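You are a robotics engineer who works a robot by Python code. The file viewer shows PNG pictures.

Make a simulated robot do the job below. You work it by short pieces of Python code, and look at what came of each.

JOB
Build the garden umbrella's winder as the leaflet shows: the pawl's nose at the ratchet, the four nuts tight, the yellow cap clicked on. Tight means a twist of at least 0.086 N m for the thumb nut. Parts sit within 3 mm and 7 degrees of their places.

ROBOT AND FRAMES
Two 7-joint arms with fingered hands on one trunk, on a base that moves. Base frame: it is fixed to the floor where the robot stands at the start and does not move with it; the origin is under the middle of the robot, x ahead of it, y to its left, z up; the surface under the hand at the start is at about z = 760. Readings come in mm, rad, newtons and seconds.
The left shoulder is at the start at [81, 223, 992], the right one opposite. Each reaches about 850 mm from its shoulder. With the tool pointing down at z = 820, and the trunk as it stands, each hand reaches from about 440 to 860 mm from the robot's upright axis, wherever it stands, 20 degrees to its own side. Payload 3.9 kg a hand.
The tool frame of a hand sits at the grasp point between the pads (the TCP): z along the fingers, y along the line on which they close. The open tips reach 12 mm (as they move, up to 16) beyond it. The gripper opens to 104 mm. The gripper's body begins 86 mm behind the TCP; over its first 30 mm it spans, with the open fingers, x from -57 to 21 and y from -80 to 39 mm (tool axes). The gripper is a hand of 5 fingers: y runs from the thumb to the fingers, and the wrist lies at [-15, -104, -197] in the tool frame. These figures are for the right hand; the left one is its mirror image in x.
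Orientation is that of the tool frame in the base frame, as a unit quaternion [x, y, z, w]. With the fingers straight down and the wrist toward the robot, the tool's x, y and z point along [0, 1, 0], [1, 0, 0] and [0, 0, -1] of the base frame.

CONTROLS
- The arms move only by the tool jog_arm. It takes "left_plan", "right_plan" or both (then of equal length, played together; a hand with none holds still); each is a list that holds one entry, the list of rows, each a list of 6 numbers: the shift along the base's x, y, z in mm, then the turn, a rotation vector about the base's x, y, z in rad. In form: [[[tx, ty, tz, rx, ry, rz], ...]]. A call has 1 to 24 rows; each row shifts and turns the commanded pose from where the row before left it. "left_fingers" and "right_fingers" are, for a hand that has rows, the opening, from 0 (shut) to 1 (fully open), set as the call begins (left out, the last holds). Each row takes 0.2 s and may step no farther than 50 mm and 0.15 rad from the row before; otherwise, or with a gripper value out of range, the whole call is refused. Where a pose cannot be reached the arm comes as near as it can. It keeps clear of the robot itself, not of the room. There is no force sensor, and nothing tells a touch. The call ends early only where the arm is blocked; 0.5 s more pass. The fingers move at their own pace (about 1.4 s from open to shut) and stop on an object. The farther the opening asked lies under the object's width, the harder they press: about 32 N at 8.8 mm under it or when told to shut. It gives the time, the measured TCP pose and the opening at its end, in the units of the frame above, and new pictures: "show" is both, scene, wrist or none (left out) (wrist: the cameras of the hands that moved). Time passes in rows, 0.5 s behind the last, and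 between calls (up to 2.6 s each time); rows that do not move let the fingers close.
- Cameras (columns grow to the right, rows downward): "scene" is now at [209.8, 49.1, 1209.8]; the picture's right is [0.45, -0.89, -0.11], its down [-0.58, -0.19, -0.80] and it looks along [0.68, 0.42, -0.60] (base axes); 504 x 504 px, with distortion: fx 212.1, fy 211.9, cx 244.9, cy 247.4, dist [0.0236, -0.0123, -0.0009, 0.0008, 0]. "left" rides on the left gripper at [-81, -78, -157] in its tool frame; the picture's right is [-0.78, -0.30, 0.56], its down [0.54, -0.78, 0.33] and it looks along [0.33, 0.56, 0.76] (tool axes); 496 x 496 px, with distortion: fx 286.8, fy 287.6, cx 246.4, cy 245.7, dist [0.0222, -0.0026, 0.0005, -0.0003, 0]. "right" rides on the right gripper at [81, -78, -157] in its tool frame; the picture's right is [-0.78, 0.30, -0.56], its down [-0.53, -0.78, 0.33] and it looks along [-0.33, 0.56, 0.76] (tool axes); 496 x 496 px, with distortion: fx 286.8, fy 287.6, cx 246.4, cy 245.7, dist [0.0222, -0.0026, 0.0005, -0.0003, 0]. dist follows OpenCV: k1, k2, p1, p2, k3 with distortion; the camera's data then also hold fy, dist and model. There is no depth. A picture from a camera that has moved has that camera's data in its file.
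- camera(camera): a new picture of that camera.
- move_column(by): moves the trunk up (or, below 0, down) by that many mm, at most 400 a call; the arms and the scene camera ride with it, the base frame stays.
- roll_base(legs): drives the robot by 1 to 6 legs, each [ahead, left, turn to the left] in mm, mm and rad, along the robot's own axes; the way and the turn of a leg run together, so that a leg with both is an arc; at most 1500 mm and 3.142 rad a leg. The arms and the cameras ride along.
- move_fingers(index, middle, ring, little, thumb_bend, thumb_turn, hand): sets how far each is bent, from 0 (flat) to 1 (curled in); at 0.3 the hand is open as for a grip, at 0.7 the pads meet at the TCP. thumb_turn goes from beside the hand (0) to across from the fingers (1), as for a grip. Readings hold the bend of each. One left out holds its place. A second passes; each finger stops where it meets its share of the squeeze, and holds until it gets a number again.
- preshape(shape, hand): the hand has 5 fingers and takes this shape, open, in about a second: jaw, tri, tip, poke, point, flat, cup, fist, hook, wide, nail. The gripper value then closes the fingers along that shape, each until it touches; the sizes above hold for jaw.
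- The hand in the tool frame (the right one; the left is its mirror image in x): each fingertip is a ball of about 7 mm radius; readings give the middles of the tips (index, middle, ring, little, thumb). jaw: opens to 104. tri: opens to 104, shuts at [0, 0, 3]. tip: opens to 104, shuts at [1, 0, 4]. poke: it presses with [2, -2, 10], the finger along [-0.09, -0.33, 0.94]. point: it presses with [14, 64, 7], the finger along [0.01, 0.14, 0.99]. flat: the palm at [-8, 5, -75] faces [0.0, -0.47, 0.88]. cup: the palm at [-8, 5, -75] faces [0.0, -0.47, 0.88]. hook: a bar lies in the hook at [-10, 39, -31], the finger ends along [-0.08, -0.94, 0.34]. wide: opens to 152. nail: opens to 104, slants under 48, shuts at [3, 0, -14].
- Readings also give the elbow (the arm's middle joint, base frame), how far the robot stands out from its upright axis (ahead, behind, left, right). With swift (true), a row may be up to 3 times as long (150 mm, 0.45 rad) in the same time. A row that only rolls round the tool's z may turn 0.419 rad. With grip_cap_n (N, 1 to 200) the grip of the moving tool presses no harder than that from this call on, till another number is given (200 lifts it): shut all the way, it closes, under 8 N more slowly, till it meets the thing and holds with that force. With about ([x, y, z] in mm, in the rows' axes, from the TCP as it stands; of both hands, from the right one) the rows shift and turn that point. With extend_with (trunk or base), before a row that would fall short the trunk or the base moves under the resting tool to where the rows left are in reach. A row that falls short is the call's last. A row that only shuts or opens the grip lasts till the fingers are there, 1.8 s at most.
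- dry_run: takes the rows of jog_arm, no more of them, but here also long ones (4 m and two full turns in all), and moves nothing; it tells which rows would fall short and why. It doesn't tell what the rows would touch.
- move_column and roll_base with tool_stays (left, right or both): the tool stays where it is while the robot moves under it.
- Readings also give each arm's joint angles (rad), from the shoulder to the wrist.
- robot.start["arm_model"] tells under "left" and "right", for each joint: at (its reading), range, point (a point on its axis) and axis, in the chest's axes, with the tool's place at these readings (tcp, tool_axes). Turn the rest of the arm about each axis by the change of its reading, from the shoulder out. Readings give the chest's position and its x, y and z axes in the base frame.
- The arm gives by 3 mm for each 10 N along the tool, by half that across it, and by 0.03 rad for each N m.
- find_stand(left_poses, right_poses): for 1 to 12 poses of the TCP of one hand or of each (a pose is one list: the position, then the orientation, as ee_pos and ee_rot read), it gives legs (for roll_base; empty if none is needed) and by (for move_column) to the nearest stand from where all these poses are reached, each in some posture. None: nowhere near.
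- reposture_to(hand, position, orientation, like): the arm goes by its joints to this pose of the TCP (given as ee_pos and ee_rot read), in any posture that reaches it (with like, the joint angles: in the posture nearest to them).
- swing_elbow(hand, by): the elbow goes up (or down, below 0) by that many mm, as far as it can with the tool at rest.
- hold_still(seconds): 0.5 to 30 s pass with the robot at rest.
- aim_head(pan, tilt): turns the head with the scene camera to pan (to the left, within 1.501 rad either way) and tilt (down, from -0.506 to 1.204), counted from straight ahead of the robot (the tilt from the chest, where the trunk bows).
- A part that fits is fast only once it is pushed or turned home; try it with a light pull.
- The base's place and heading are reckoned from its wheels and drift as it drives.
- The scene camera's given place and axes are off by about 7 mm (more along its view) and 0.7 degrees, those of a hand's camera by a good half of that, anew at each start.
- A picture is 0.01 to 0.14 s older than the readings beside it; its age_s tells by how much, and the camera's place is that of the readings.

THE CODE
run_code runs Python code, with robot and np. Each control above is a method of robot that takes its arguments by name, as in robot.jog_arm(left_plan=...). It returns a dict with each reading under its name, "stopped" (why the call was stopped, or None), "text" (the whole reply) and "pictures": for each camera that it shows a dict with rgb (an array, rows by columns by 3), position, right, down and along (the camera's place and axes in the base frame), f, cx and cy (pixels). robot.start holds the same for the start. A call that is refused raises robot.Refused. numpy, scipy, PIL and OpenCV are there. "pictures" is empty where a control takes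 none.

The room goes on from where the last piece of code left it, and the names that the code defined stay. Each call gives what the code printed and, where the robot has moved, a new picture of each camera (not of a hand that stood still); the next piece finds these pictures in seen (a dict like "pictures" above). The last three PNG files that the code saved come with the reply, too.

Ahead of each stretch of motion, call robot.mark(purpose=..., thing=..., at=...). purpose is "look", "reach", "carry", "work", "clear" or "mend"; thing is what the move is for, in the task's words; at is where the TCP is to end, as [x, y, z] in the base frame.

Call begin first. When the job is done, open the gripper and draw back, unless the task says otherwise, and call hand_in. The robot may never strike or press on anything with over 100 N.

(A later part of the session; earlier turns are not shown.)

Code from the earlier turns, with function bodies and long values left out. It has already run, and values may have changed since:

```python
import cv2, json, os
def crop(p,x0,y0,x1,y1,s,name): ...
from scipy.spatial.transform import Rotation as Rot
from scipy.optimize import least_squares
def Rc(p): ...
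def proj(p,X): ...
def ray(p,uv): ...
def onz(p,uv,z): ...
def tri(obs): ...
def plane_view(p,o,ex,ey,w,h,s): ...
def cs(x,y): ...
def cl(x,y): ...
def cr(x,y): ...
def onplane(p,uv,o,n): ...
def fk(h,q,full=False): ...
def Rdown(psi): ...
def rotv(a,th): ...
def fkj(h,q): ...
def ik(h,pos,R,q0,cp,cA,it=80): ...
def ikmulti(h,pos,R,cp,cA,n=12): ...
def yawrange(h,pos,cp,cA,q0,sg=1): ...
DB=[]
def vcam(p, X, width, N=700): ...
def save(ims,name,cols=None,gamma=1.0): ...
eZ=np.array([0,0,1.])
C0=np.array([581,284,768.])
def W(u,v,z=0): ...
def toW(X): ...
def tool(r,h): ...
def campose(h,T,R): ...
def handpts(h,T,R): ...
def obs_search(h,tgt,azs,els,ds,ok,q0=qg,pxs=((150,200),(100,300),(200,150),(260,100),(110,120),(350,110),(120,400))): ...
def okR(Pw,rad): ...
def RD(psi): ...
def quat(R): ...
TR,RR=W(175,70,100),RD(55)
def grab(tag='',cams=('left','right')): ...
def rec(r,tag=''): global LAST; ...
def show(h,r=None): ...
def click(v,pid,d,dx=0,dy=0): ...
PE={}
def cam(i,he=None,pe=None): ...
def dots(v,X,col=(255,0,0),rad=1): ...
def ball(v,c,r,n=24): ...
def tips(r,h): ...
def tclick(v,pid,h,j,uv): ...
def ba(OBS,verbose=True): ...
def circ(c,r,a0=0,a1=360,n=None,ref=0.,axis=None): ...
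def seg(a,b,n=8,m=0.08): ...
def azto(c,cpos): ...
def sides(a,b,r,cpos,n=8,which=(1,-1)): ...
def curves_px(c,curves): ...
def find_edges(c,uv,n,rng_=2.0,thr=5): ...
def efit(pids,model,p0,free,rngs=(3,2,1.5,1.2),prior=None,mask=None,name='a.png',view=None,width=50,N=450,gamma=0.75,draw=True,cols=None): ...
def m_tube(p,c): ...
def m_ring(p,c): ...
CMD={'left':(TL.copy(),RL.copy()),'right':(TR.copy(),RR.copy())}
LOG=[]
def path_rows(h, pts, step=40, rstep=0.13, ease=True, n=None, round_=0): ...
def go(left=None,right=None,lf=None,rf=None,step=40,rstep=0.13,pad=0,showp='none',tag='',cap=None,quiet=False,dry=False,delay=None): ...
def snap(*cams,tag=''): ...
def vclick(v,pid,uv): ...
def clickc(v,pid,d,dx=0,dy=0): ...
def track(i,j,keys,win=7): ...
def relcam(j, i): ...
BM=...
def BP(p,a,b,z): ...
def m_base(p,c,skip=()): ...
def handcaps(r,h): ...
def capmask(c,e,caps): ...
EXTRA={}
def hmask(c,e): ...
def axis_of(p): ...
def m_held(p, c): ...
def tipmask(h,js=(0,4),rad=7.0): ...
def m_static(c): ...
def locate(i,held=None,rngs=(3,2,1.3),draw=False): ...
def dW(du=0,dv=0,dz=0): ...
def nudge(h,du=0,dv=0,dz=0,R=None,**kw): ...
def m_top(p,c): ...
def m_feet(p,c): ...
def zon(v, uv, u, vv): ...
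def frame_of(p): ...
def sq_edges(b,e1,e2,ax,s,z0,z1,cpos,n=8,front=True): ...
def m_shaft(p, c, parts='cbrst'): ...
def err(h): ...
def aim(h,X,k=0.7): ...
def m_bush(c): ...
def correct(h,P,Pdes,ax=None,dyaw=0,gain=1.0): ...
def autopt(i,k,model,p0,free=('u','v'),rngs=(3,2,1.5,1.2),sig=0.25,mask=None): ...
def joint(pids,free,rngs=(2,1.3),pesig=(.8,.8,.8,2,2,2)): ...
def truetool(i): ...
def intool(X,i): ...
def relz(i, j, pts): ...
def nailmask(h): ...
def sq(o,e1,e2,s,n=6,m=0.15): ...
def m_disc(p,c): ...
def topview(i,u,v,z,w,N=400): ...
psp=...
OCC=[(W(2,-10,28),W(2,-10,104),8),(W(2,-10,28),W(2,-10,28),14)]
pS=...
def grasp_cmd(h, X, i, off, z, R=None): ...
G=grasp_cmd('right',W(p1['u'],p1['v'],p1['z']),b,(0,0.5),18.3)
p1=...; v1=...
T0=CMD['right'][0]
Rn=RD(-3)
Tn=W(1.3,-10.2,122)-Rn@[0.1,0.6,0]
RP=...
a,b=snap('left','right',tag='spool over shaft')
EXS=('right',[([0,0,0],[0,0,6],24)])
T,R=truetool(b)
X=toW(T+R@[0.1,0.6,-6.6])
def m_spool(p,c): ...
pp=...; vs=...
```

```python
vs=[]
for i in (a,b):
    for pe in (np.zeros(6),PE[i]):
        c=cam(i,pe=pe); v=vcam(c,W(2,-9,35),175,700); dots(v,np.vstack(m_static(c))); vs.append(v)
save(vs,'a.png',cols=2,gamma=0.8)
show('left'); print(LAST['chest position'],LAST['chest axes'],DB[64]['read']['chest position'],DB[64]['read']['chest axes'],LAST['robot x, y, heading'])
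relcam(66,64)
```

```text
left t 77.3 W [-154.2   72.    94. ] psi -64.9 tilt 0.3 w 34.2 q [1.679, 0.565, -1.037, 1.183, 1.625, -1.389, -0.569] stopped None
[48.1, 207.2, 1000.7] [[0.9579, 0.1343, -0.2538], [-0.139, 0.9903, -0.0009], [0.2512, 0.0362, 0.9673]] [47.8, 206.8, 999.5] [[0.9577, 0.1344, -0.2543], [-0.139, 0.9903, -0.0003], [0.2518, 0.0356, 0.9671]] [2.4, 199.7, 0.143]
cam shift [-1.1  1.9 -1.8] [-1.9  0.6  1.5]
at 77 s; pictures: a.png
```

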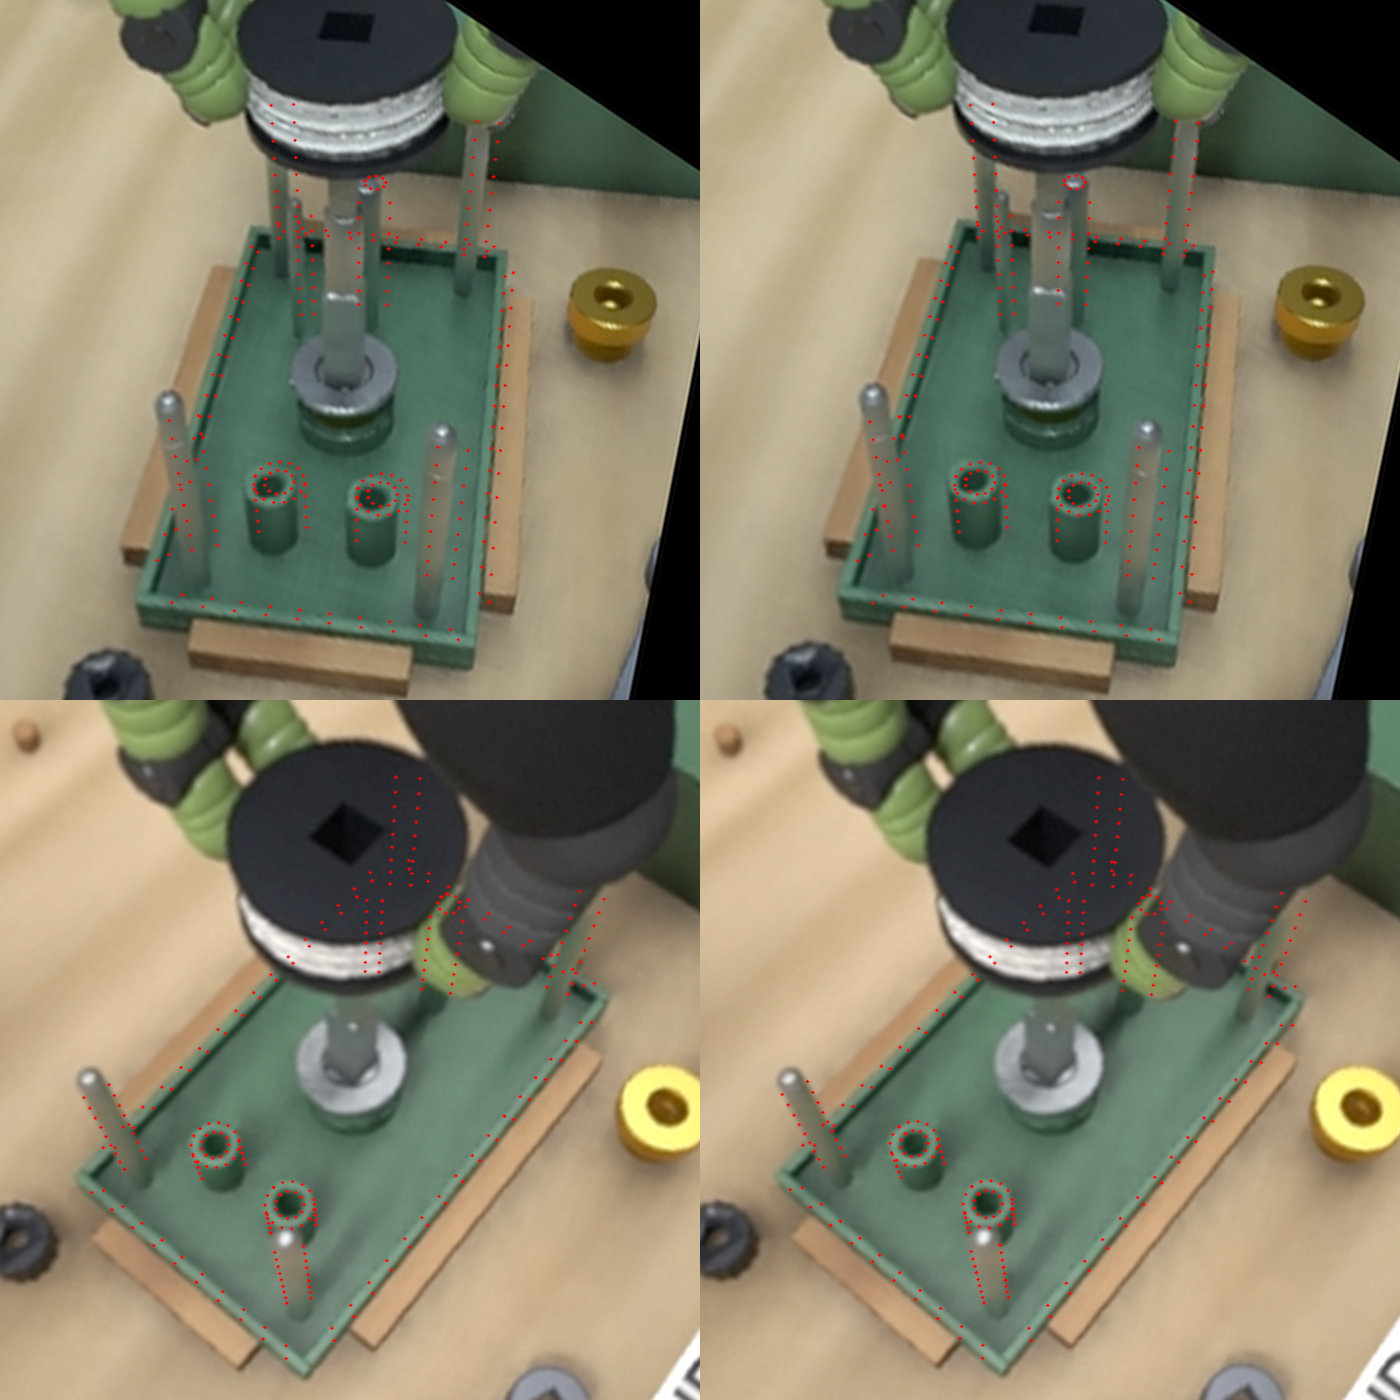

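```python
def gradmaps(im):
    f=cv2.GaussianBlur(im.astype(np.float32),(0,0),0.6); return cv2.Sobel(f,cv2.CV_32F,1,0,ksize=3)/8,cv2.Sobel(f,cv2.CV_32F,0,1,ksize=3)/8
def coarse(c,uv,n,w,rad=4.5,st=0.5):
    gx,gy=gradmaps(c['rgb']); k=w>0; uv=uv[k].astype(np.float32); n=n[k].astype(np.float32); best=[]
    for dx in np.arange(-rad,rad+.01,st):
        for dy in np.arange(-rad,rad+.01,st):
            X=(uv[:,0]+np.float32(dx))[None]; Y=(uv[:,1]+np.float32(dy))[None]
            g=cv2.remap(gx,X,Y,cv2.INTER_LINEAR)[0]*n[:,:1]+cv2.remap(gy,X,Y,cv2.INTER_LINEAR)[0]*n[:,1:]
            best.append((np.minimum(np.linalg.norm(g,axis=1),30).mean(),dx,dy))
    best.sort(reverse=True); return np.array(best[0][1:])
def locate(i,held=None,rngs=(1.5,1.2,1.0),draw=False,rad=4.5):
    if held:
        h,caps=held; T,R=tool(DB[i]['read'],h); EXTRA[i]=[(T+R@np.array(a,float),T+R@np.array(b,float),r_) for a,b,r_ in caps]
    c=cam(i,pe=np.zeros(6)); cv=m_static(c); uv,n=curves_px(c,cv); w=hmask(c,uv)*capmask(c,uv,OCC)*((uv.min(1)>3)&(uv.max(1)<492))
    d=coarse(c,uv,n,w,rad); P=np.vstack(cv); sg=np.array([1,1,1,2,2,2.])
    x=least_squares(lambda x:np.r_[((proj(cam(i,pe=x),P[w>0].mean(0))-proj(c,P[w>0].mean(0))-d)/0.1).ravel(),x/sg],np.zeros(6)).x
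    for rg in rngs:
        c=cam(i,pe=x); cv=m_static(c); P=np.vstack(cv); uv,n=curves_px(c,cv); e,w=find_edges(c,uv,n,rg); w=w*hmask(c,e)*capmask(c,e,OCC)
        for it in range(4):
            r0=w*((proj(cam(i,pe=x),P)-e)*n).sum(1)/0.4; ww=w/np.sqrt(1+(r0/0.8)**2)
            r=least_squares(lambda x:np.r_[(ww*((proj(cam(i,pe=x),P)-e)*n).sum(1)/0.4)[w>0],x/sg],x); x=r.x
    PE[i]=x; print('locate',i,DB[i]['cam'],x.round(1),'n',int((w>0).sum()),'med px %.2f'%(0.4*np.median(np.abs(r0[w>0]))))
    if draw:
        v=vcam(cam(i),W(2,-9,35),175,700); v['rgb']=(255*(v['rgb']/255.)**.75).astype(np.uint8); dots(v,P[w>0]); dots(v,P[w==0],(0,0,255)); return v
vl=[locate(i,EXS,draw=True) for i in (a,b)]
T,R=truetool(b); X=toW(T+R@[0.1,0.6,-6.6]); print(X)
pp,vs=efit([a,b],m_spool,dict(psp,u=X[0],v=X[1],z=X[2],yaw=0.5,tu=0,tv=0,h=19.3),['u','v','z','yaw','tu','tv'],mask=tipmask('right',(0,1,4)),width=90,N=700,view=W(2,-10,112),name=None)
for v in vs: dots(v,np.vstack(m_shaft(dict(pS,parts='rst'),v)),(0,255,255))
save(vl+vs,'a.png',cols=2); print(intool(W(pp['u'],pp['v'],pp['z']),b).round(1))
```

```text
locate 66 left [-2.  -1.3  0.7 -0.1  1.2 -0.3] n 234 med px 0.19
locate 67 right [-0.5  0.   0.7  0.2 -0.2  0.1] n 170 med px 0.10
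[ -0.59001284 -10.8233718  129.40674234]
u=-1.12(0.08) v=-11.20(0.05) z=129.43(0.10) yaw=-0.06(1.12) tu=-1.21(0.24) tv=1.10(0.30) | med res px 0.11
[ 0.6  0.2 -6.6]
at 77 s; pictures: a.png
```

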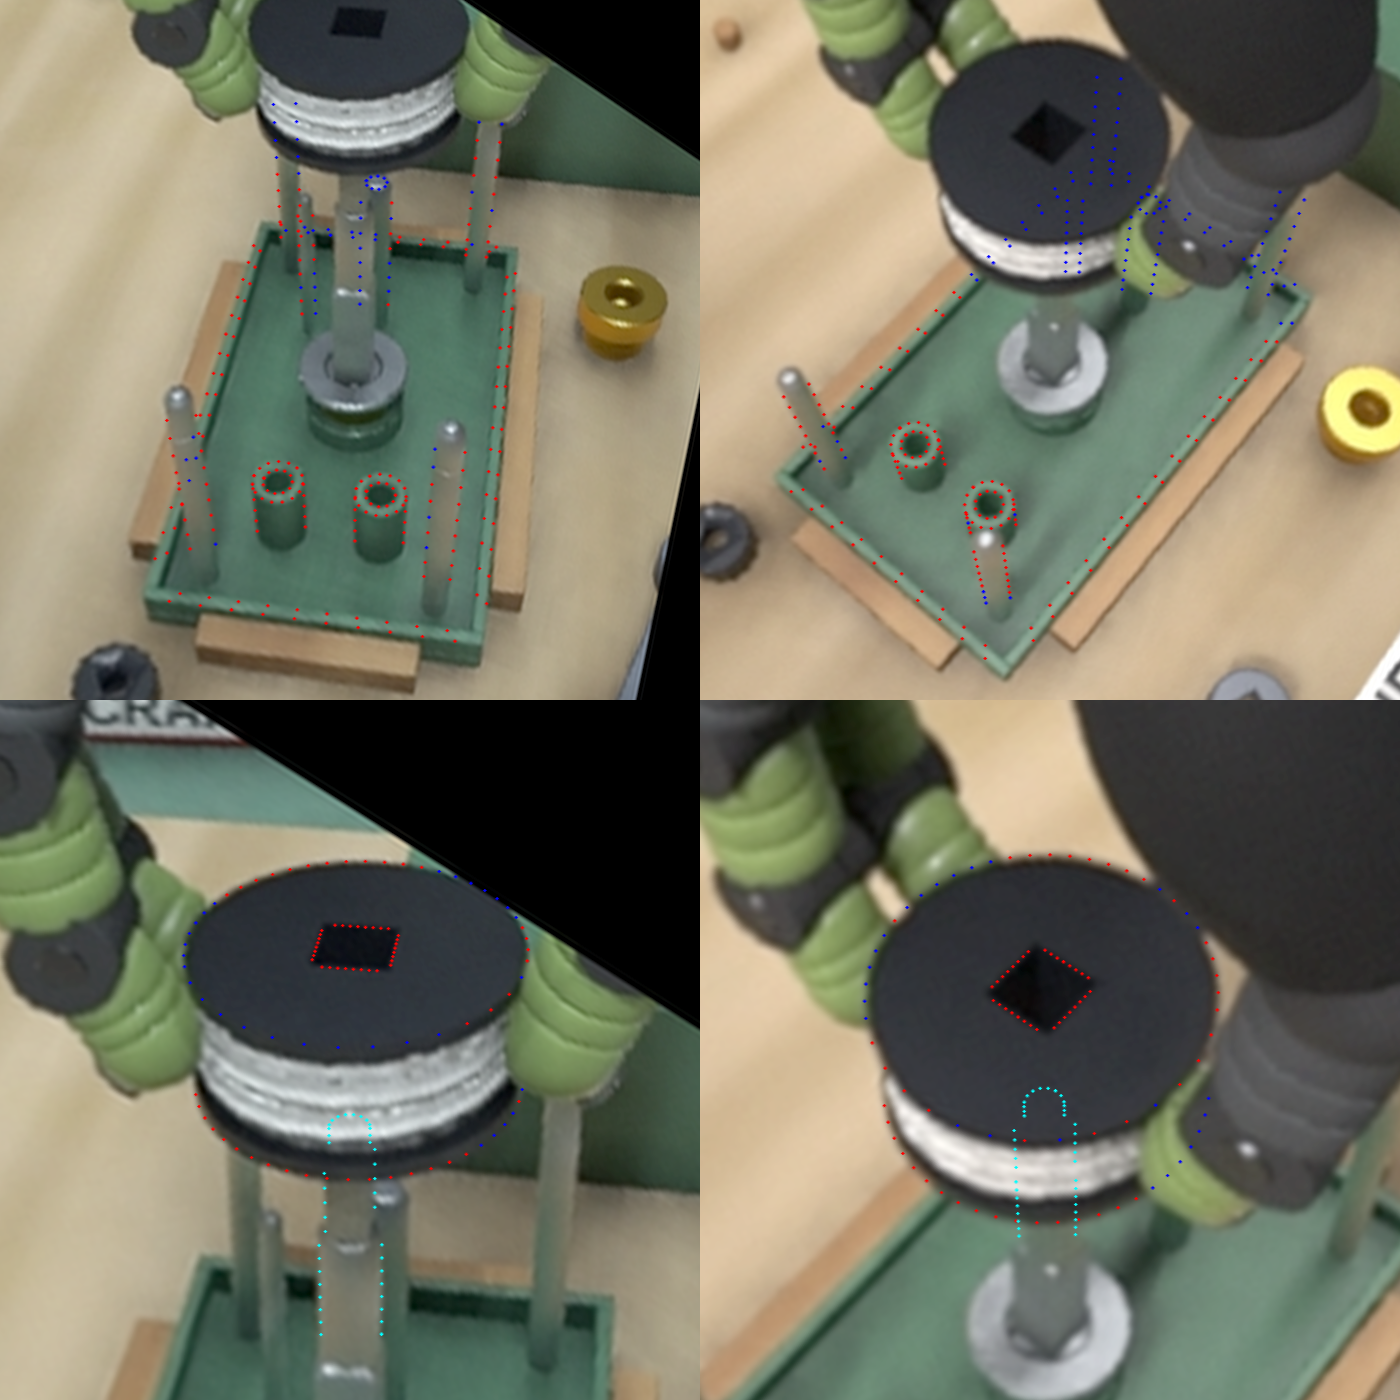

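```python
pS,vs=efit([60,61,62,63,65],m_shaft,dict(pS,u=1.9,v=-10.15,yaw=0.5,parts='brst'),['u','v','tu','tv','yaw','z4'],rngs=(2,1.3),width=90,N=400,name='b.png')
def shaft_at(z):
    ax=axis_of(pS); return W(pS['u'],pS['v'],pS['z'])+ax*(z-pS['z'])/ax[2]
print([toW(shaft_at(z)).round(2) for z in (58,82,96,102)])
axp=axis_of(pp); Pb=W(pp['u'],pp['v'],pp['z'])-axp*19.3
A=correct('right',Pb,shaft_at(105),axp,0.5); B=correct('right',Pb,shaft_at(86),axp,0.5)
go(right=[A,B],step=[3,5],rstep=0.03,pad=1)
a,b=snap('left','right',tag='spool on tip')
for i in (a,b): locate(i,EXS)
T,R=truetool(b); X=toW(T+R@[0.6,0.2,-6.6])
pp,vs=efit([a,b],m_spool,dict(pp,u=X[0],v=X[1],z=X[2],tu=0,tv=0),['u','v','z','yaw','tu','tv'],mask=tipmask('right',(0,1,4)),width=80,N=600,view=W(2,-10,92),name=None)
for v in vs: dots(v,np.vstack(m_shaft(dict(pS,parts='rst'),v)),(0,255,255))
save(vs,'a.png'); axp=axis_of(pp); Pb=W(pp['u'],pp['v'],pp['z'])-axp*19.3; print('bottom',toW(Pb).round(2))
```

```text
u=2.08(0.11) v=-10.01(0.05) tu=-0.11(0.12) tv=-0.02(0.06) yaw=-0.95(0.44) z4=73.67(0.10) | med res px 0.20
[array([  2.01, -10.02,  58.  ]), array([  1.97, -10.02,  82.  ]), array([  1.94, -10.03,  96.  ]), array([  1.93, -10.03, 102.  ])]
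right t 79.1 W [  6.3 -10.8  98.7] psi -2.6 tilt 1.6 w 33.7 q [1.787, 0.311, -1.299, 1.731, 0.909, -1.693, 1.337] stopped None
   err(meas-cmd) uvz [ 2.  -1.3  0.8] rot mrad [-0.  0. -2.] tips [[9.0, 22.9, 4.4], [-8.8, 22.6, 2.8], [1.3, -24.8, 2.8]]
pic 68 left spool on tip
pic 69 right spool on tip
locate 68 left [-2.  -1.1  0.8 -0.5  0.9 -1. ] n 205 med px 0.19
locate 69 right [ 0.9  1.2  0.7  0.8 -0.3 -0.2] n 167 med px 0.11
u=4.76(0.09) v=-9.66(0.06) z=105.79(0.10) yaw=0.42(1.36) tu=-0.12(0.26) tv=-0.28(0.39) | med res px 0.11
bottom [ 4.8  -9.57 86.49]
at 79 s; pictures: scene, right, b.png, a.png
```

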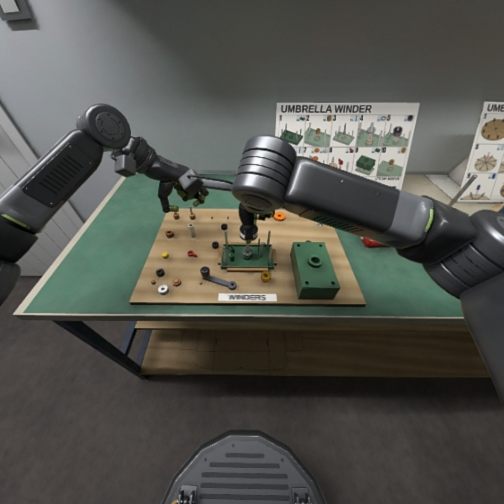

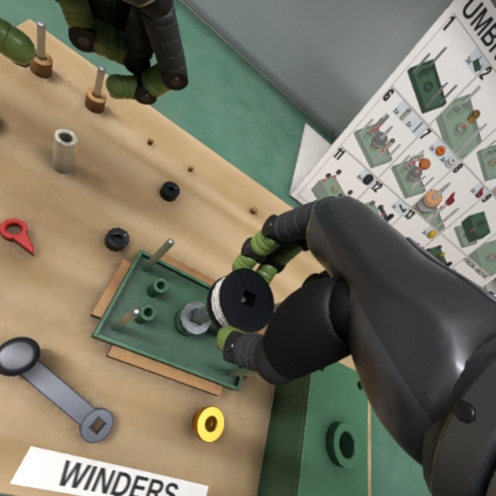

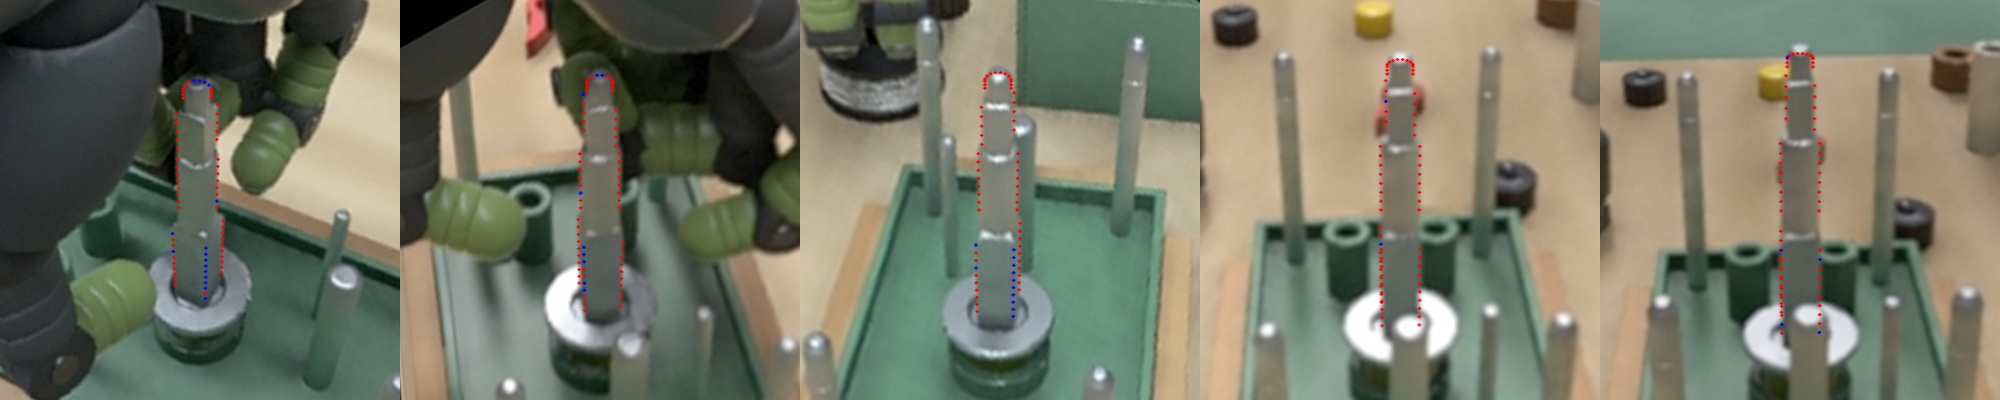

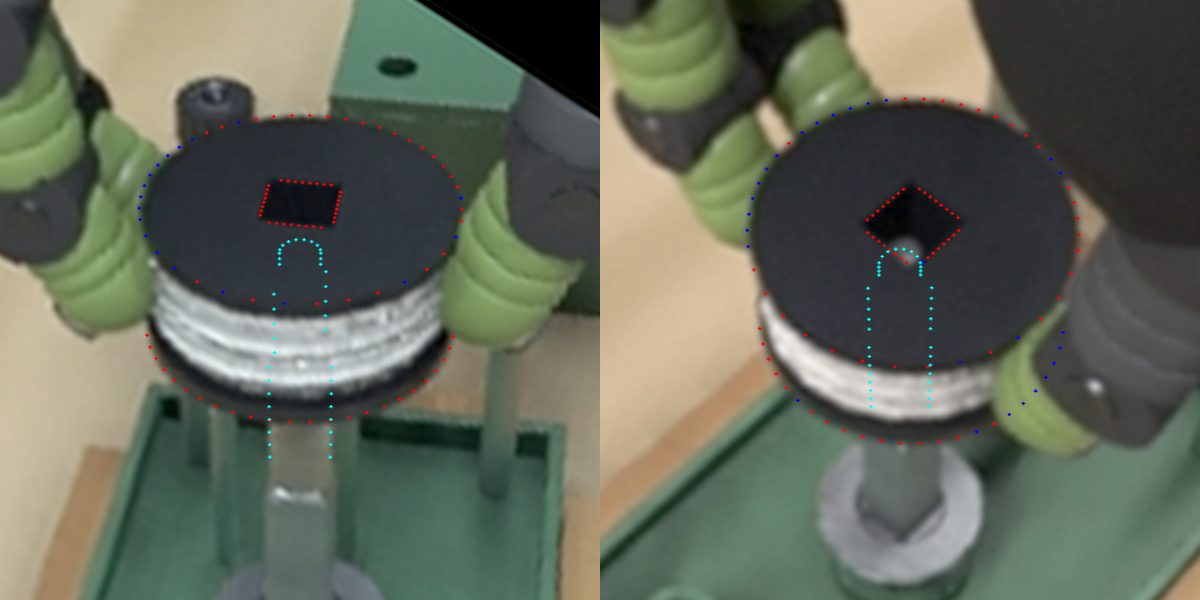

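```python
def cmd_at(h,t):
    c=None
    for hh,cm,r in LOG:
        if hh==h and r['t']<=t+1e-6: c=cm
    return c
for i in sorted(PE):
    if i<23: continue
    h=DB[i]['cam']; t=DB[i]['read']['t']; cm=cmd_at(h,t); cT=cm[0] if cm else TR
    Tt,Rt=truetool(i); print(i,h[0],t,'cmd',toW(cT).round(1),'true-cmd',toW(C0+Tt-cT).round(1),'read-cmd',toW(C0+tool(DB[i]['read'],h)[0]-cT).round(1),DB[i]['read']['chest position'])
```

```text
23 l 25.0 cmd [ 2.7 -7.6 45. ] true-cmd [-0.5  0.9 -0.3] read-cmd [-0.8  1.6 -0.5] [47.3, 205.9, 1001.6]
24 r 25.0 cmd [175.  70. 100.] true-cmd [ 0.7 -0.3  0.5] read-cmd [-0.4  0.1  0.8] [47.3, 205.9, 1001.6]
25 l 26.0 cmd [ 1.6 -9.2 31. ] true-cmd [1.1 1.4 0. ] read-cmd [0.6 1.5 0.5] [47.6, 206.0, 1001.0]
26 r 26.0 cmd [175.  70. 100.] true-cmd [0.2 0.5 0.7] read-cmd [-0.4  0.2  0.6] [47.6, 206.0, 1001.0]
27 l 27.1 cmd [ 0.2 -9.2 25.5] true-cmd [0.9 0.6 3.4] read-cmd [1.2 0.  2.7] [46.1, 205.6, 1001.6]
28 r 27.1 cmd [175.  70. 100.] true-cmd [ 1.   0.2 -0.1] read-cmd [ 1.3  1.  -1. ] [46.1, 205.6, 1001.6]
29 l 29.0 cmd [ 0.2 -9.2 27.1] true-cmd [-0.4 -0.6 -0.6] read-cmd [-0.3 -0.4 -1.1] [46.6, 206.0, 1001.5]
30 r 29.0 cmd [175.  70. 100.] true-cmd [0.3 0.3 0.2] read-cmd [ 0.9  1.1 -0.6] [46.6, 206.0, 1001.5]
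31 l 32.9 cmd [-219.    70.3  114. ] true-cmd [-2.1 -0.7 -0.3] read-cmd [-2.4 -0.2 -0.2] [47.2, 205.7, 1000.9]
33 l 34.9 cmd [-218.6   71.    83.8] true-cmd [-1.2 -0.9  0.8] read-cmd [-2.5 -1.3  0.7] [47.1, 205.7, 1001.0]
34 l 40.4 cmd [  2.5  -9.2 116. ] true-cmd [-0.1  0.2  0.4] read-cmd [0.2 0.2 0.3] [47.0, 205.7, 1002.6]
35 r 40.4 cmd [175.  70. 100.] true-cmd [ 1.2 -0.  -0. ] read-cmd [ 1.8 -1.  -0.3] [47.0, 205.7, 1002.6]
36 l 41.3 cmd [ 1.00e-01 -9.00e+00  1.07e+02] true-cmd [ 0.9  0.3 -0.1] read-cmd [1.8 0.5 0. ] [46.9, 205.7, 1002.6]
37 r 41.3 cmd [175.  70. 100.] true-cmd [0.4 0.4 0.5] read-cmd [ 1.7 -1.1  0. ] [46.9, 205.7, 1002.6]
38 l 42.0 cmd [ -1.4  -8.4 105. ] true-cmd [ 1.   0.6 -0. ] read-cmd [ 0.2 -0.4 -0.1] [46.9, 205.8, 1002.6]
39 r 42.0 cmd [175.  70. 100.] true-cmd [0.3 0.3 0.5] read-cmd [ 1.6 -1.1  0. ] [46.9, 205.8, 1002.6]
40 l 43.7 cmd [-1.4 -8.7 86. ] true-cmd [ 0.4 -0.   2.2] read-cmd [ 0.9 -0.5  2. ] [45.9, 205.5, 1002.4]
41 r 43.7 cmd [175.  70. 100.] true-cmd [0.7 0.1 0.3] read-cmd [ 1.8 -1.3  0. ] [45.9, 205.5, 1002.4]
42 l 49.3 cmd [-147.5  107.3   75. ] true-cmd [0.5 0.3 0.5] read-cmd [0.6 0.6 0.6] [48.1, 207.2, 1002.0]
43 r 49.3 cmd [175.  70. 100.] true-cmd [ 1.  -0.2  0.8] read-cmd [ 1.2 -1.1  0.1] [48.1, 207.2, 1002.0]
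44 l 51.4 cmd [-146.9  106.3   22. ] true-cmd [-0.6 -0.2  0.7] read-cmd [-0.9  1.   1.2] [47.6, 207.8, 1001.7]
46 l 53.2 cmd [-145.8  108.5   -2. ] true-cmd [-1.7  1.1  1.2] read-cmd [-1.1  1.6  1.1] [47.7, 207.8, 1001.6]
47 r 53.2 cmd [175.  70. 100.] true-cmd [ 0.7 -0.3  0.6] read-cmd [ 1.2 -1.1  0.1] [47.7, 207.8, 1001.6]
48 l 53.8 cmd [-145.8  108.5   -4. ] true-cmd [-1.5  0.1  1.7] read-cmd [-1.5  1.3  1.4] [47.5, 207.8, 1001.7]
49 l 54.4 cmd [-145.8  108.5   -5.5] true-cmd [-0.1 -0.1  2.4] read-cmd [0.1 0.3 2.2] [47.4, 207.8, 1001.7]
53 l 56.4 cmd [-145.8  108.5   18.5] true-cmd [0.8 2.2 0.4] read-cmd [0.8 1.8 0.3] [47.7, 207.8, 1001.6]
54 r 56.4 cmd [175.  70. 100.] true-cmd [ 0.7 -0.2  0.6] read-cmd [ 0.2 -0.2  0. ] [47.7, 207.8, 1001.6]
55 l 61.4 cmd [ -0.   -9.3 102.5] true-cmd [ 0.1 -0.   0. ] read-cmd [ 0.5 -0.1  0.2] [47.0, 205.4, 1002.4]
56 r 61.4 cmd [175.  70. 100.] true-cmd [ 0.9 -0.2  0.4] read-cmd [ 0.5 -0.2 -0.1] [47.0, 205.4, 1002.4]
57 l 63.2 cmd [ 0.7 -9.  54.1] true-cmd [-0.1  0.1 -0.6] read-cmd [-0.3  0.3 -0.5] [47.0, 205.5, 1002.4]
58 r 63.2 cmd [175.  70. 100.] true-cmd [ 0.9 -0.2  0.2] read-cmd [ 0.4 -0.2 -0.1] [47.0, 205.5, 1002.4]
60 l 66.2 cmd [ 1.5 -9.1 41.1] true-cmd [-0.6  0.3  0.1] read-cmd [-0.2 -0.   0.3] [46.9, 205.5, 1002.5]
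61 r 66.2 cmd [175.  70. 100.] true-cmd [ 0.9 -0.2  0.3] read-cmd [ 0.4 -0.3  0. ] [46.9, 205.5, 1002.5]
62 l 70.0 cmd [-153.3   68.4   95. ] true-cmd [-0.2  1.1  0.2] read-cmd [-0.3  1.9  1.2] [47.5, 206.8, 1000.0]
63 r 70.0 cmd [120.8  48.7  50. ] true-cmd [ 1.5 -1.1  0.3] read-cmd [ 0.9 -0.1  1.4] [47.5, 206.8, 1000.0]
64 l 72.9 cmd [-153.3   68.4   95. ] true-cmd [0.7 1.2 0.1] read-cmd [0.5 2.4 0. ] [47.8, 206.8, 999.5]
65 r 72.9 cmd [118.6  49.3  18.1] true-cmd [ 1.3 -0.9 -0.9] read-cmd [ 1.2 -0.7 -0.5] [47.8, 206.8, 999.5]
66 l 77.3 cmd [-153.3   68.4   95. ] true-cmd [ 0.1  1.5 -0.3] read-cmd [-0.9  3.6 -1. ] [48.1, 207.2, 1000.7]
67 r 77.3 cmd [  1.4 -10.8 122. ] true-cmd [-1.9 -0.6  0.8] read-cmd [-1.8 -0.1  0.1] [48.1, 207.2, 1000.7]
68 l 79.1 cmd [-153.3   68.4   95. ] true-cmd [ 0.2  1.4 -0.2] read-cmd [-0.6  3.6 -1. ] [48.1, 207.0, 1000.7]
69 r 79.1 cmd [ 4.3 -9.5 97.9] true-cmd [ 0.9 -0.2  1.5] read-cmd [ 2.  -1.3  0.8] [48.1, 207.0, 1000.7]
at 79 s; pictures: none, as the robot has not moved
```

```python
def correct(h,P,Pdes,i,ax=None,dyaw=0,gain=1.0,carry=0.5):
    T,R=truetool(i); dR=np.eye(3)
    if ax is not None: dR=Rot.from_rotvec(gain*Rot.align_vectors([[0,0,1]],[ax])[0].as_rotvec()).as_matrix()
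    dR=rotv(eZ,np.radians(dyaw))@dR
    return (np.asarray(Pdes)+dR@(T-np.asarray(P))+carry*(CMD[h][0]-T),dR@CMD[h][1])
def look_spool(tag,z=None,N=500):
    global a,b,pp,Pb,axp
    a,b=snap('left','right',tag=tag)
    for i in (a,b): locate(i,EXS)
    T,R=truetool(b); X=toW(T+R@[0.6,0.2,-6.6]); print('true-cmd',toW(C0+T-CMD['right'][0]).round(1))
    sm=lambda c,e: tipmask('right',(0,1,4))(c,e)
    pp,vs=efit([a,b],m_spool,dict(pp,u=X[0],v=X[1],z=X[2] if z is None else z),['u','v','z','yaw','tu','tv'],mask=sm,width=90,N=N,view=W(2,-10,X[2]-5),name=None,prior=dict(yaw=(0,1.5)))
    for v in vs: dots(v,np.vstack(m_shaft(dict(pS,parts='rst'),v)),(0,255,255))
    save(vs,'a.png'); axp=axis_of(pp); Pb=W(pp['u'],pp['v'],pp['z'])-axp*19.3; print('bottom',toW(Pb).round(2),'in tool',intool(W(pp['u'],pp['v'],pp['z']),b).round(1))
go(right=[correct('right',Pb,shaft_at(84.5),b,None,-0.7,carry=0.8)],step=2,pad=1)
look_spool('spool at round step')
```

```text
right t 79.7 W [  3.3 -10.5  94.3] psi -3.2 tilt 1.6 w 33.7 q [1.784, 0.298, -1.304, 1.728, 0.904, -1.7, 1.353] stopped None
   err(meas-cmd) uvz [ 1.6 -0.5 -1.9] rot mrad [-1. -1.  1.] tips [[9.0, 22.9, 4.4], [-8.8, 22.6, 2.8], [1.3, -24.8, 2.8]]
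pic 70 left spool at round step
pic 71 right spool at round step
locate 70 left [-2.  -1.1  0.9 -0.6  0.9 -0.5] n 194 med px 0.18
locate 71 right [ 0.   1.4  0.8  1.4 -0.5  1.6] n 155 med px 0.22
true-cmd [ 0.2 -0.3 -1.1]
u=0.20(0.10) v=-11.10(0.06) z=103.47(0.13) yaw=-1.14(1.68) tu=-2.99(0.24) tv=0.02(0.41) | med res px 0.18
bottom [  1.21 -11.1   84.2 ] in tool [ 1.8 -0.8 -8.3]
at 80 s; pictures: scene, right, a.png
```

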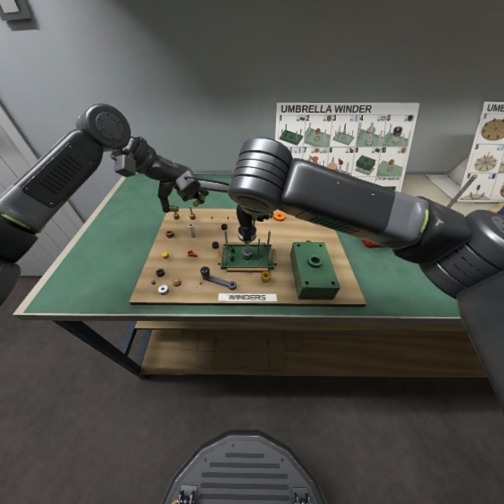

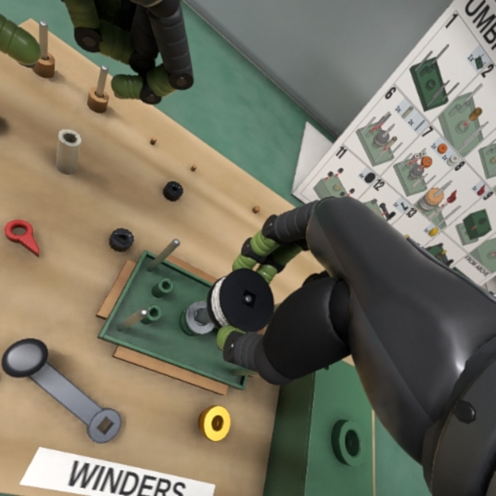

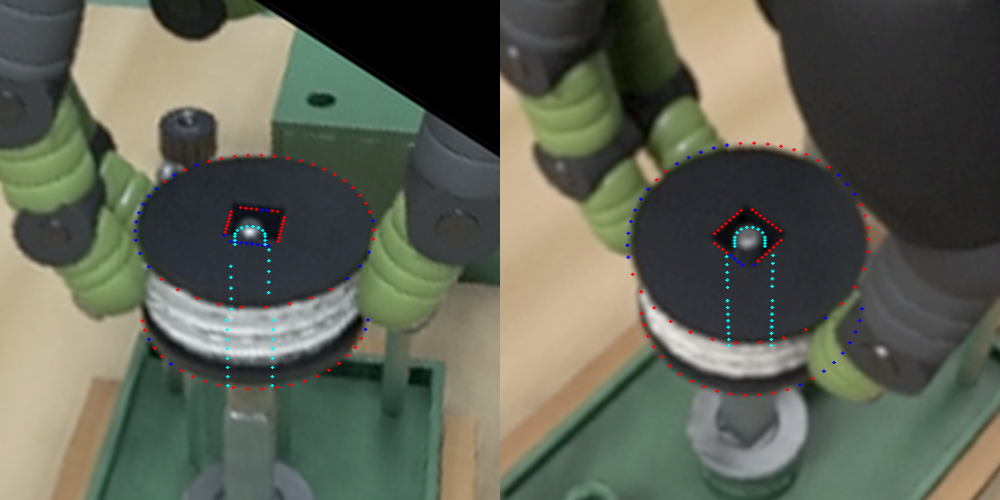

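```python
look_spool('spool at round step, rest',N=600)
def rawcrop(i,x,y,w,s): return cv2.resize(DB[i]['rgb'][y-w:y+w,x-w:x+w],None,fx=s,fy=s,interpolation=cv2.INTER_CUBIC)
ims=[rawcrop(i,242,300,45,5) for i in (67,69,71,b)]
for im in ims:
    im[::50]=(255,0,0); im[:,::50]=(255,0,0)
save(ims,'b.png',gamma=0.7)
```

```text
pic 72 left spool at round step, rest
pic 73 right spool at round step, rest
locate 72 left [-2.  -1.   0.9 -0.5  0.9 -0.4] n 195 med px 0.19
locate 73 right [-0.   1.4  0.9  1.4 -0.5  1.5] n 155 med px 0.22
true-cmd [ 0.2 -0.3 -1. ]
u=0.27(0.11) v=-11.08(0.06) z=103.39(0.13) yaw=-0.82(1.50) tu=-3.11(0.26) tv=0.14(0.39) | med res px 0.21
bottom [  1.32 -11.13  84.12] in tool [ 1.7 -0.7 -8.2]
at 80 s; pictures: a.png, b.png
```

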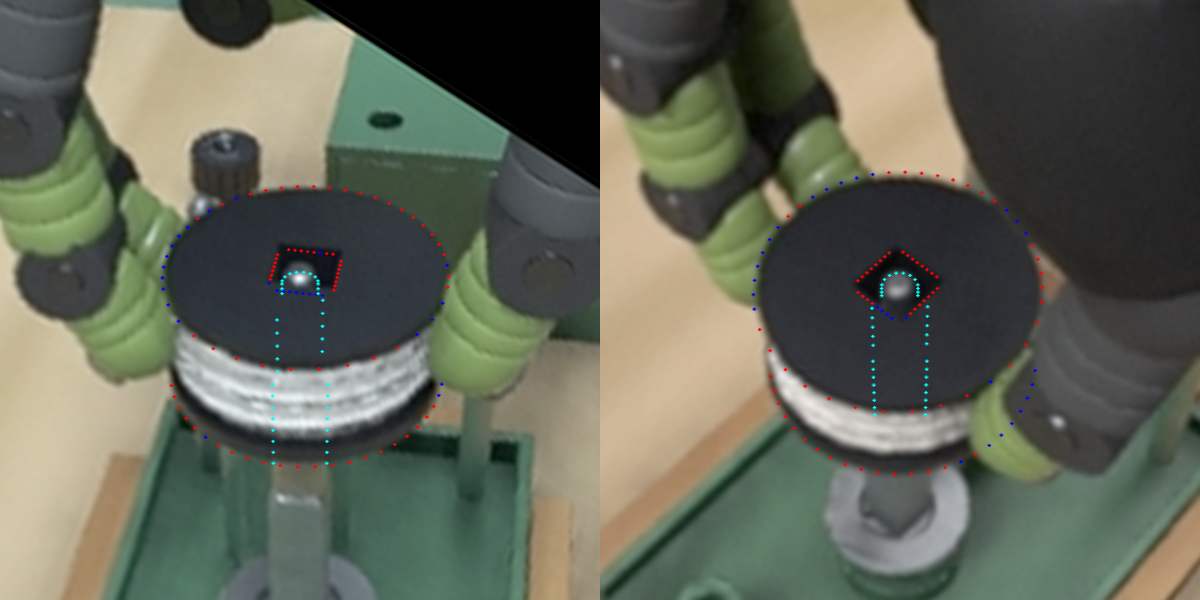

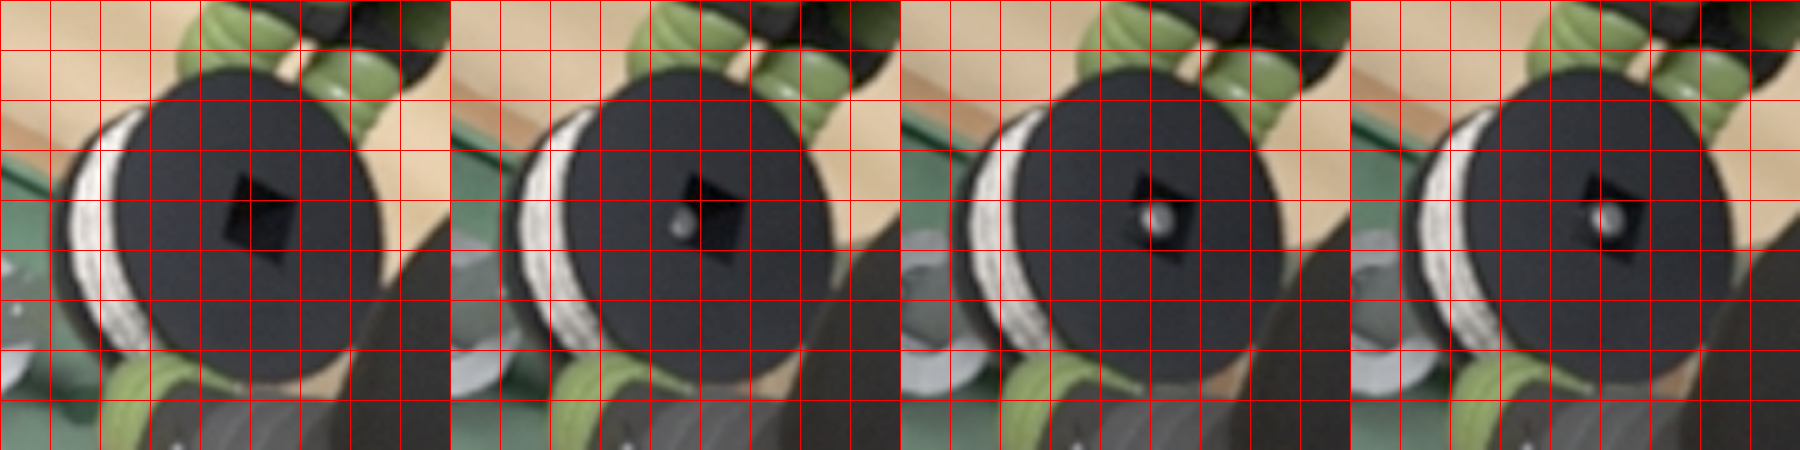

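```python
vl=[locate(i,EXS,draw=True) for i in (69,73)]
d=np.abs(DB[66]['rgb'].astype(int)-DB[72]['rgb'].astype(int)).astype(np.uint8)
save(vl,'a.png'); save([cv2.resize(np.clip(d[0:250,270:496].astype(int)*3,0,255).astype(np.uint8),None,fx=3,fy=3)],'b.png')
```

```text
locate 69 right [ 0.9  1.2  0.7  0.8 -0.3 -0.2] n 167 med px 0.11
locate 73 right [-0.   1.4  0.9  1.4 -0.5  1.5] n 155 med px 0.22
at 80 s; pictures: a.png, b.png
```

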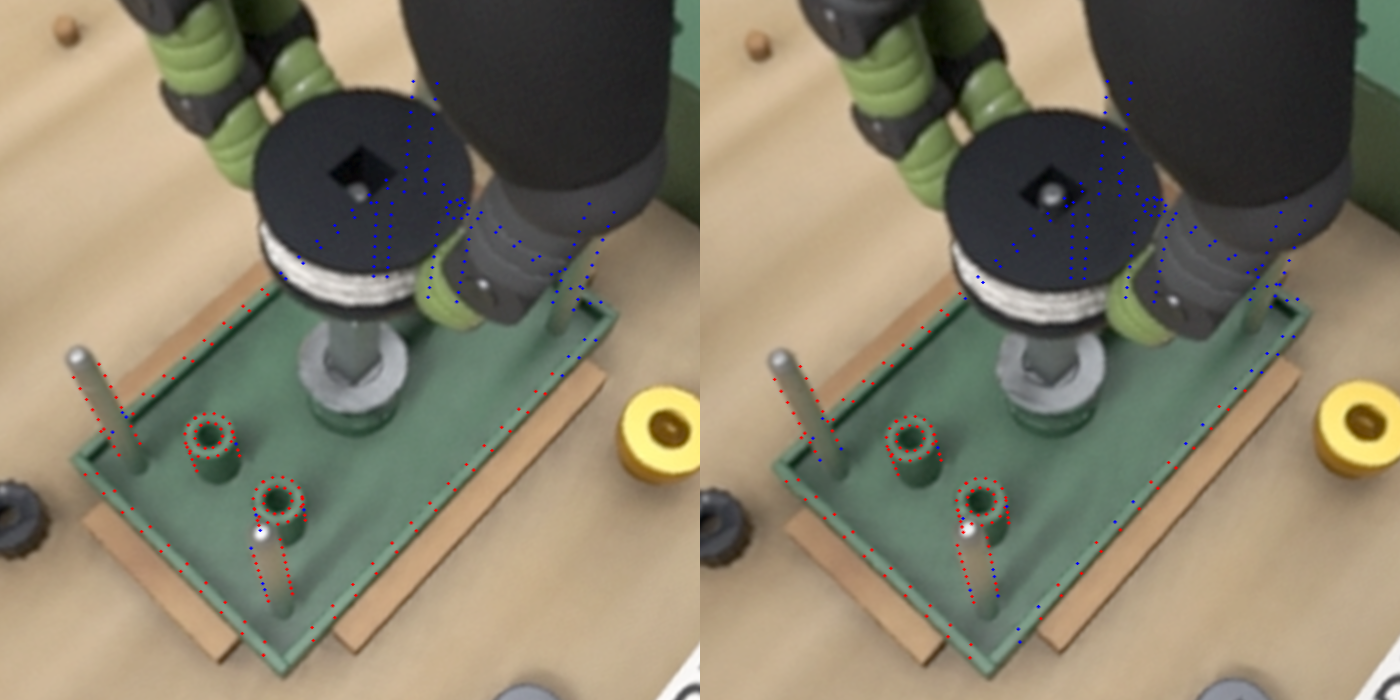

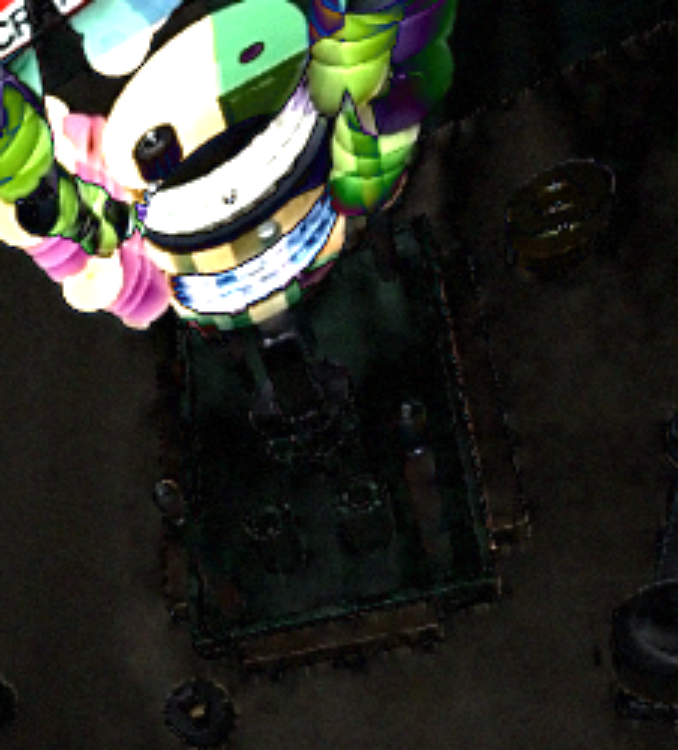

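```python
JG=dict(zj=11.,a=50.,b0=40.,b1=48.,c=24.,d0=67.,d1=75.,ju=0.,jv=0.,jyaw=0.)
def m_jig(p,c):
    q=dict(u=BM['u']+p['ju'],v=BM['v']+p['jv'],yaw=BM['yaw']+p['jyaw']); L=[]; z=p['zj']
    for s in (1,-1):
        L+=[seg(BP(q,-p['a'],s*p['b1'],z),BP(q,p['a'],s*p['b1'],z),12),seg(BP(q,s*p['d1'],-p['c'],z),BP(q,s*p['d1'],p['c'],z),8)]
        for t in (1,-1): L+=[seg(BP(q,t*p['a'],s*p['b0'],z),BP(q,t*p['a'],s*p['b1'],z),3,0.3),seg(BP(q,s*p['d0'],t*p['c'],z),BP(q,s*p['d1'],t*p['c'],z),3,0.3)]
    return L
save([topview(i,2,-10,11,170,680) for i in (9,34)],'b.png',gamma=0.8)
```

```text
at 80 s; pictures: b.png
```

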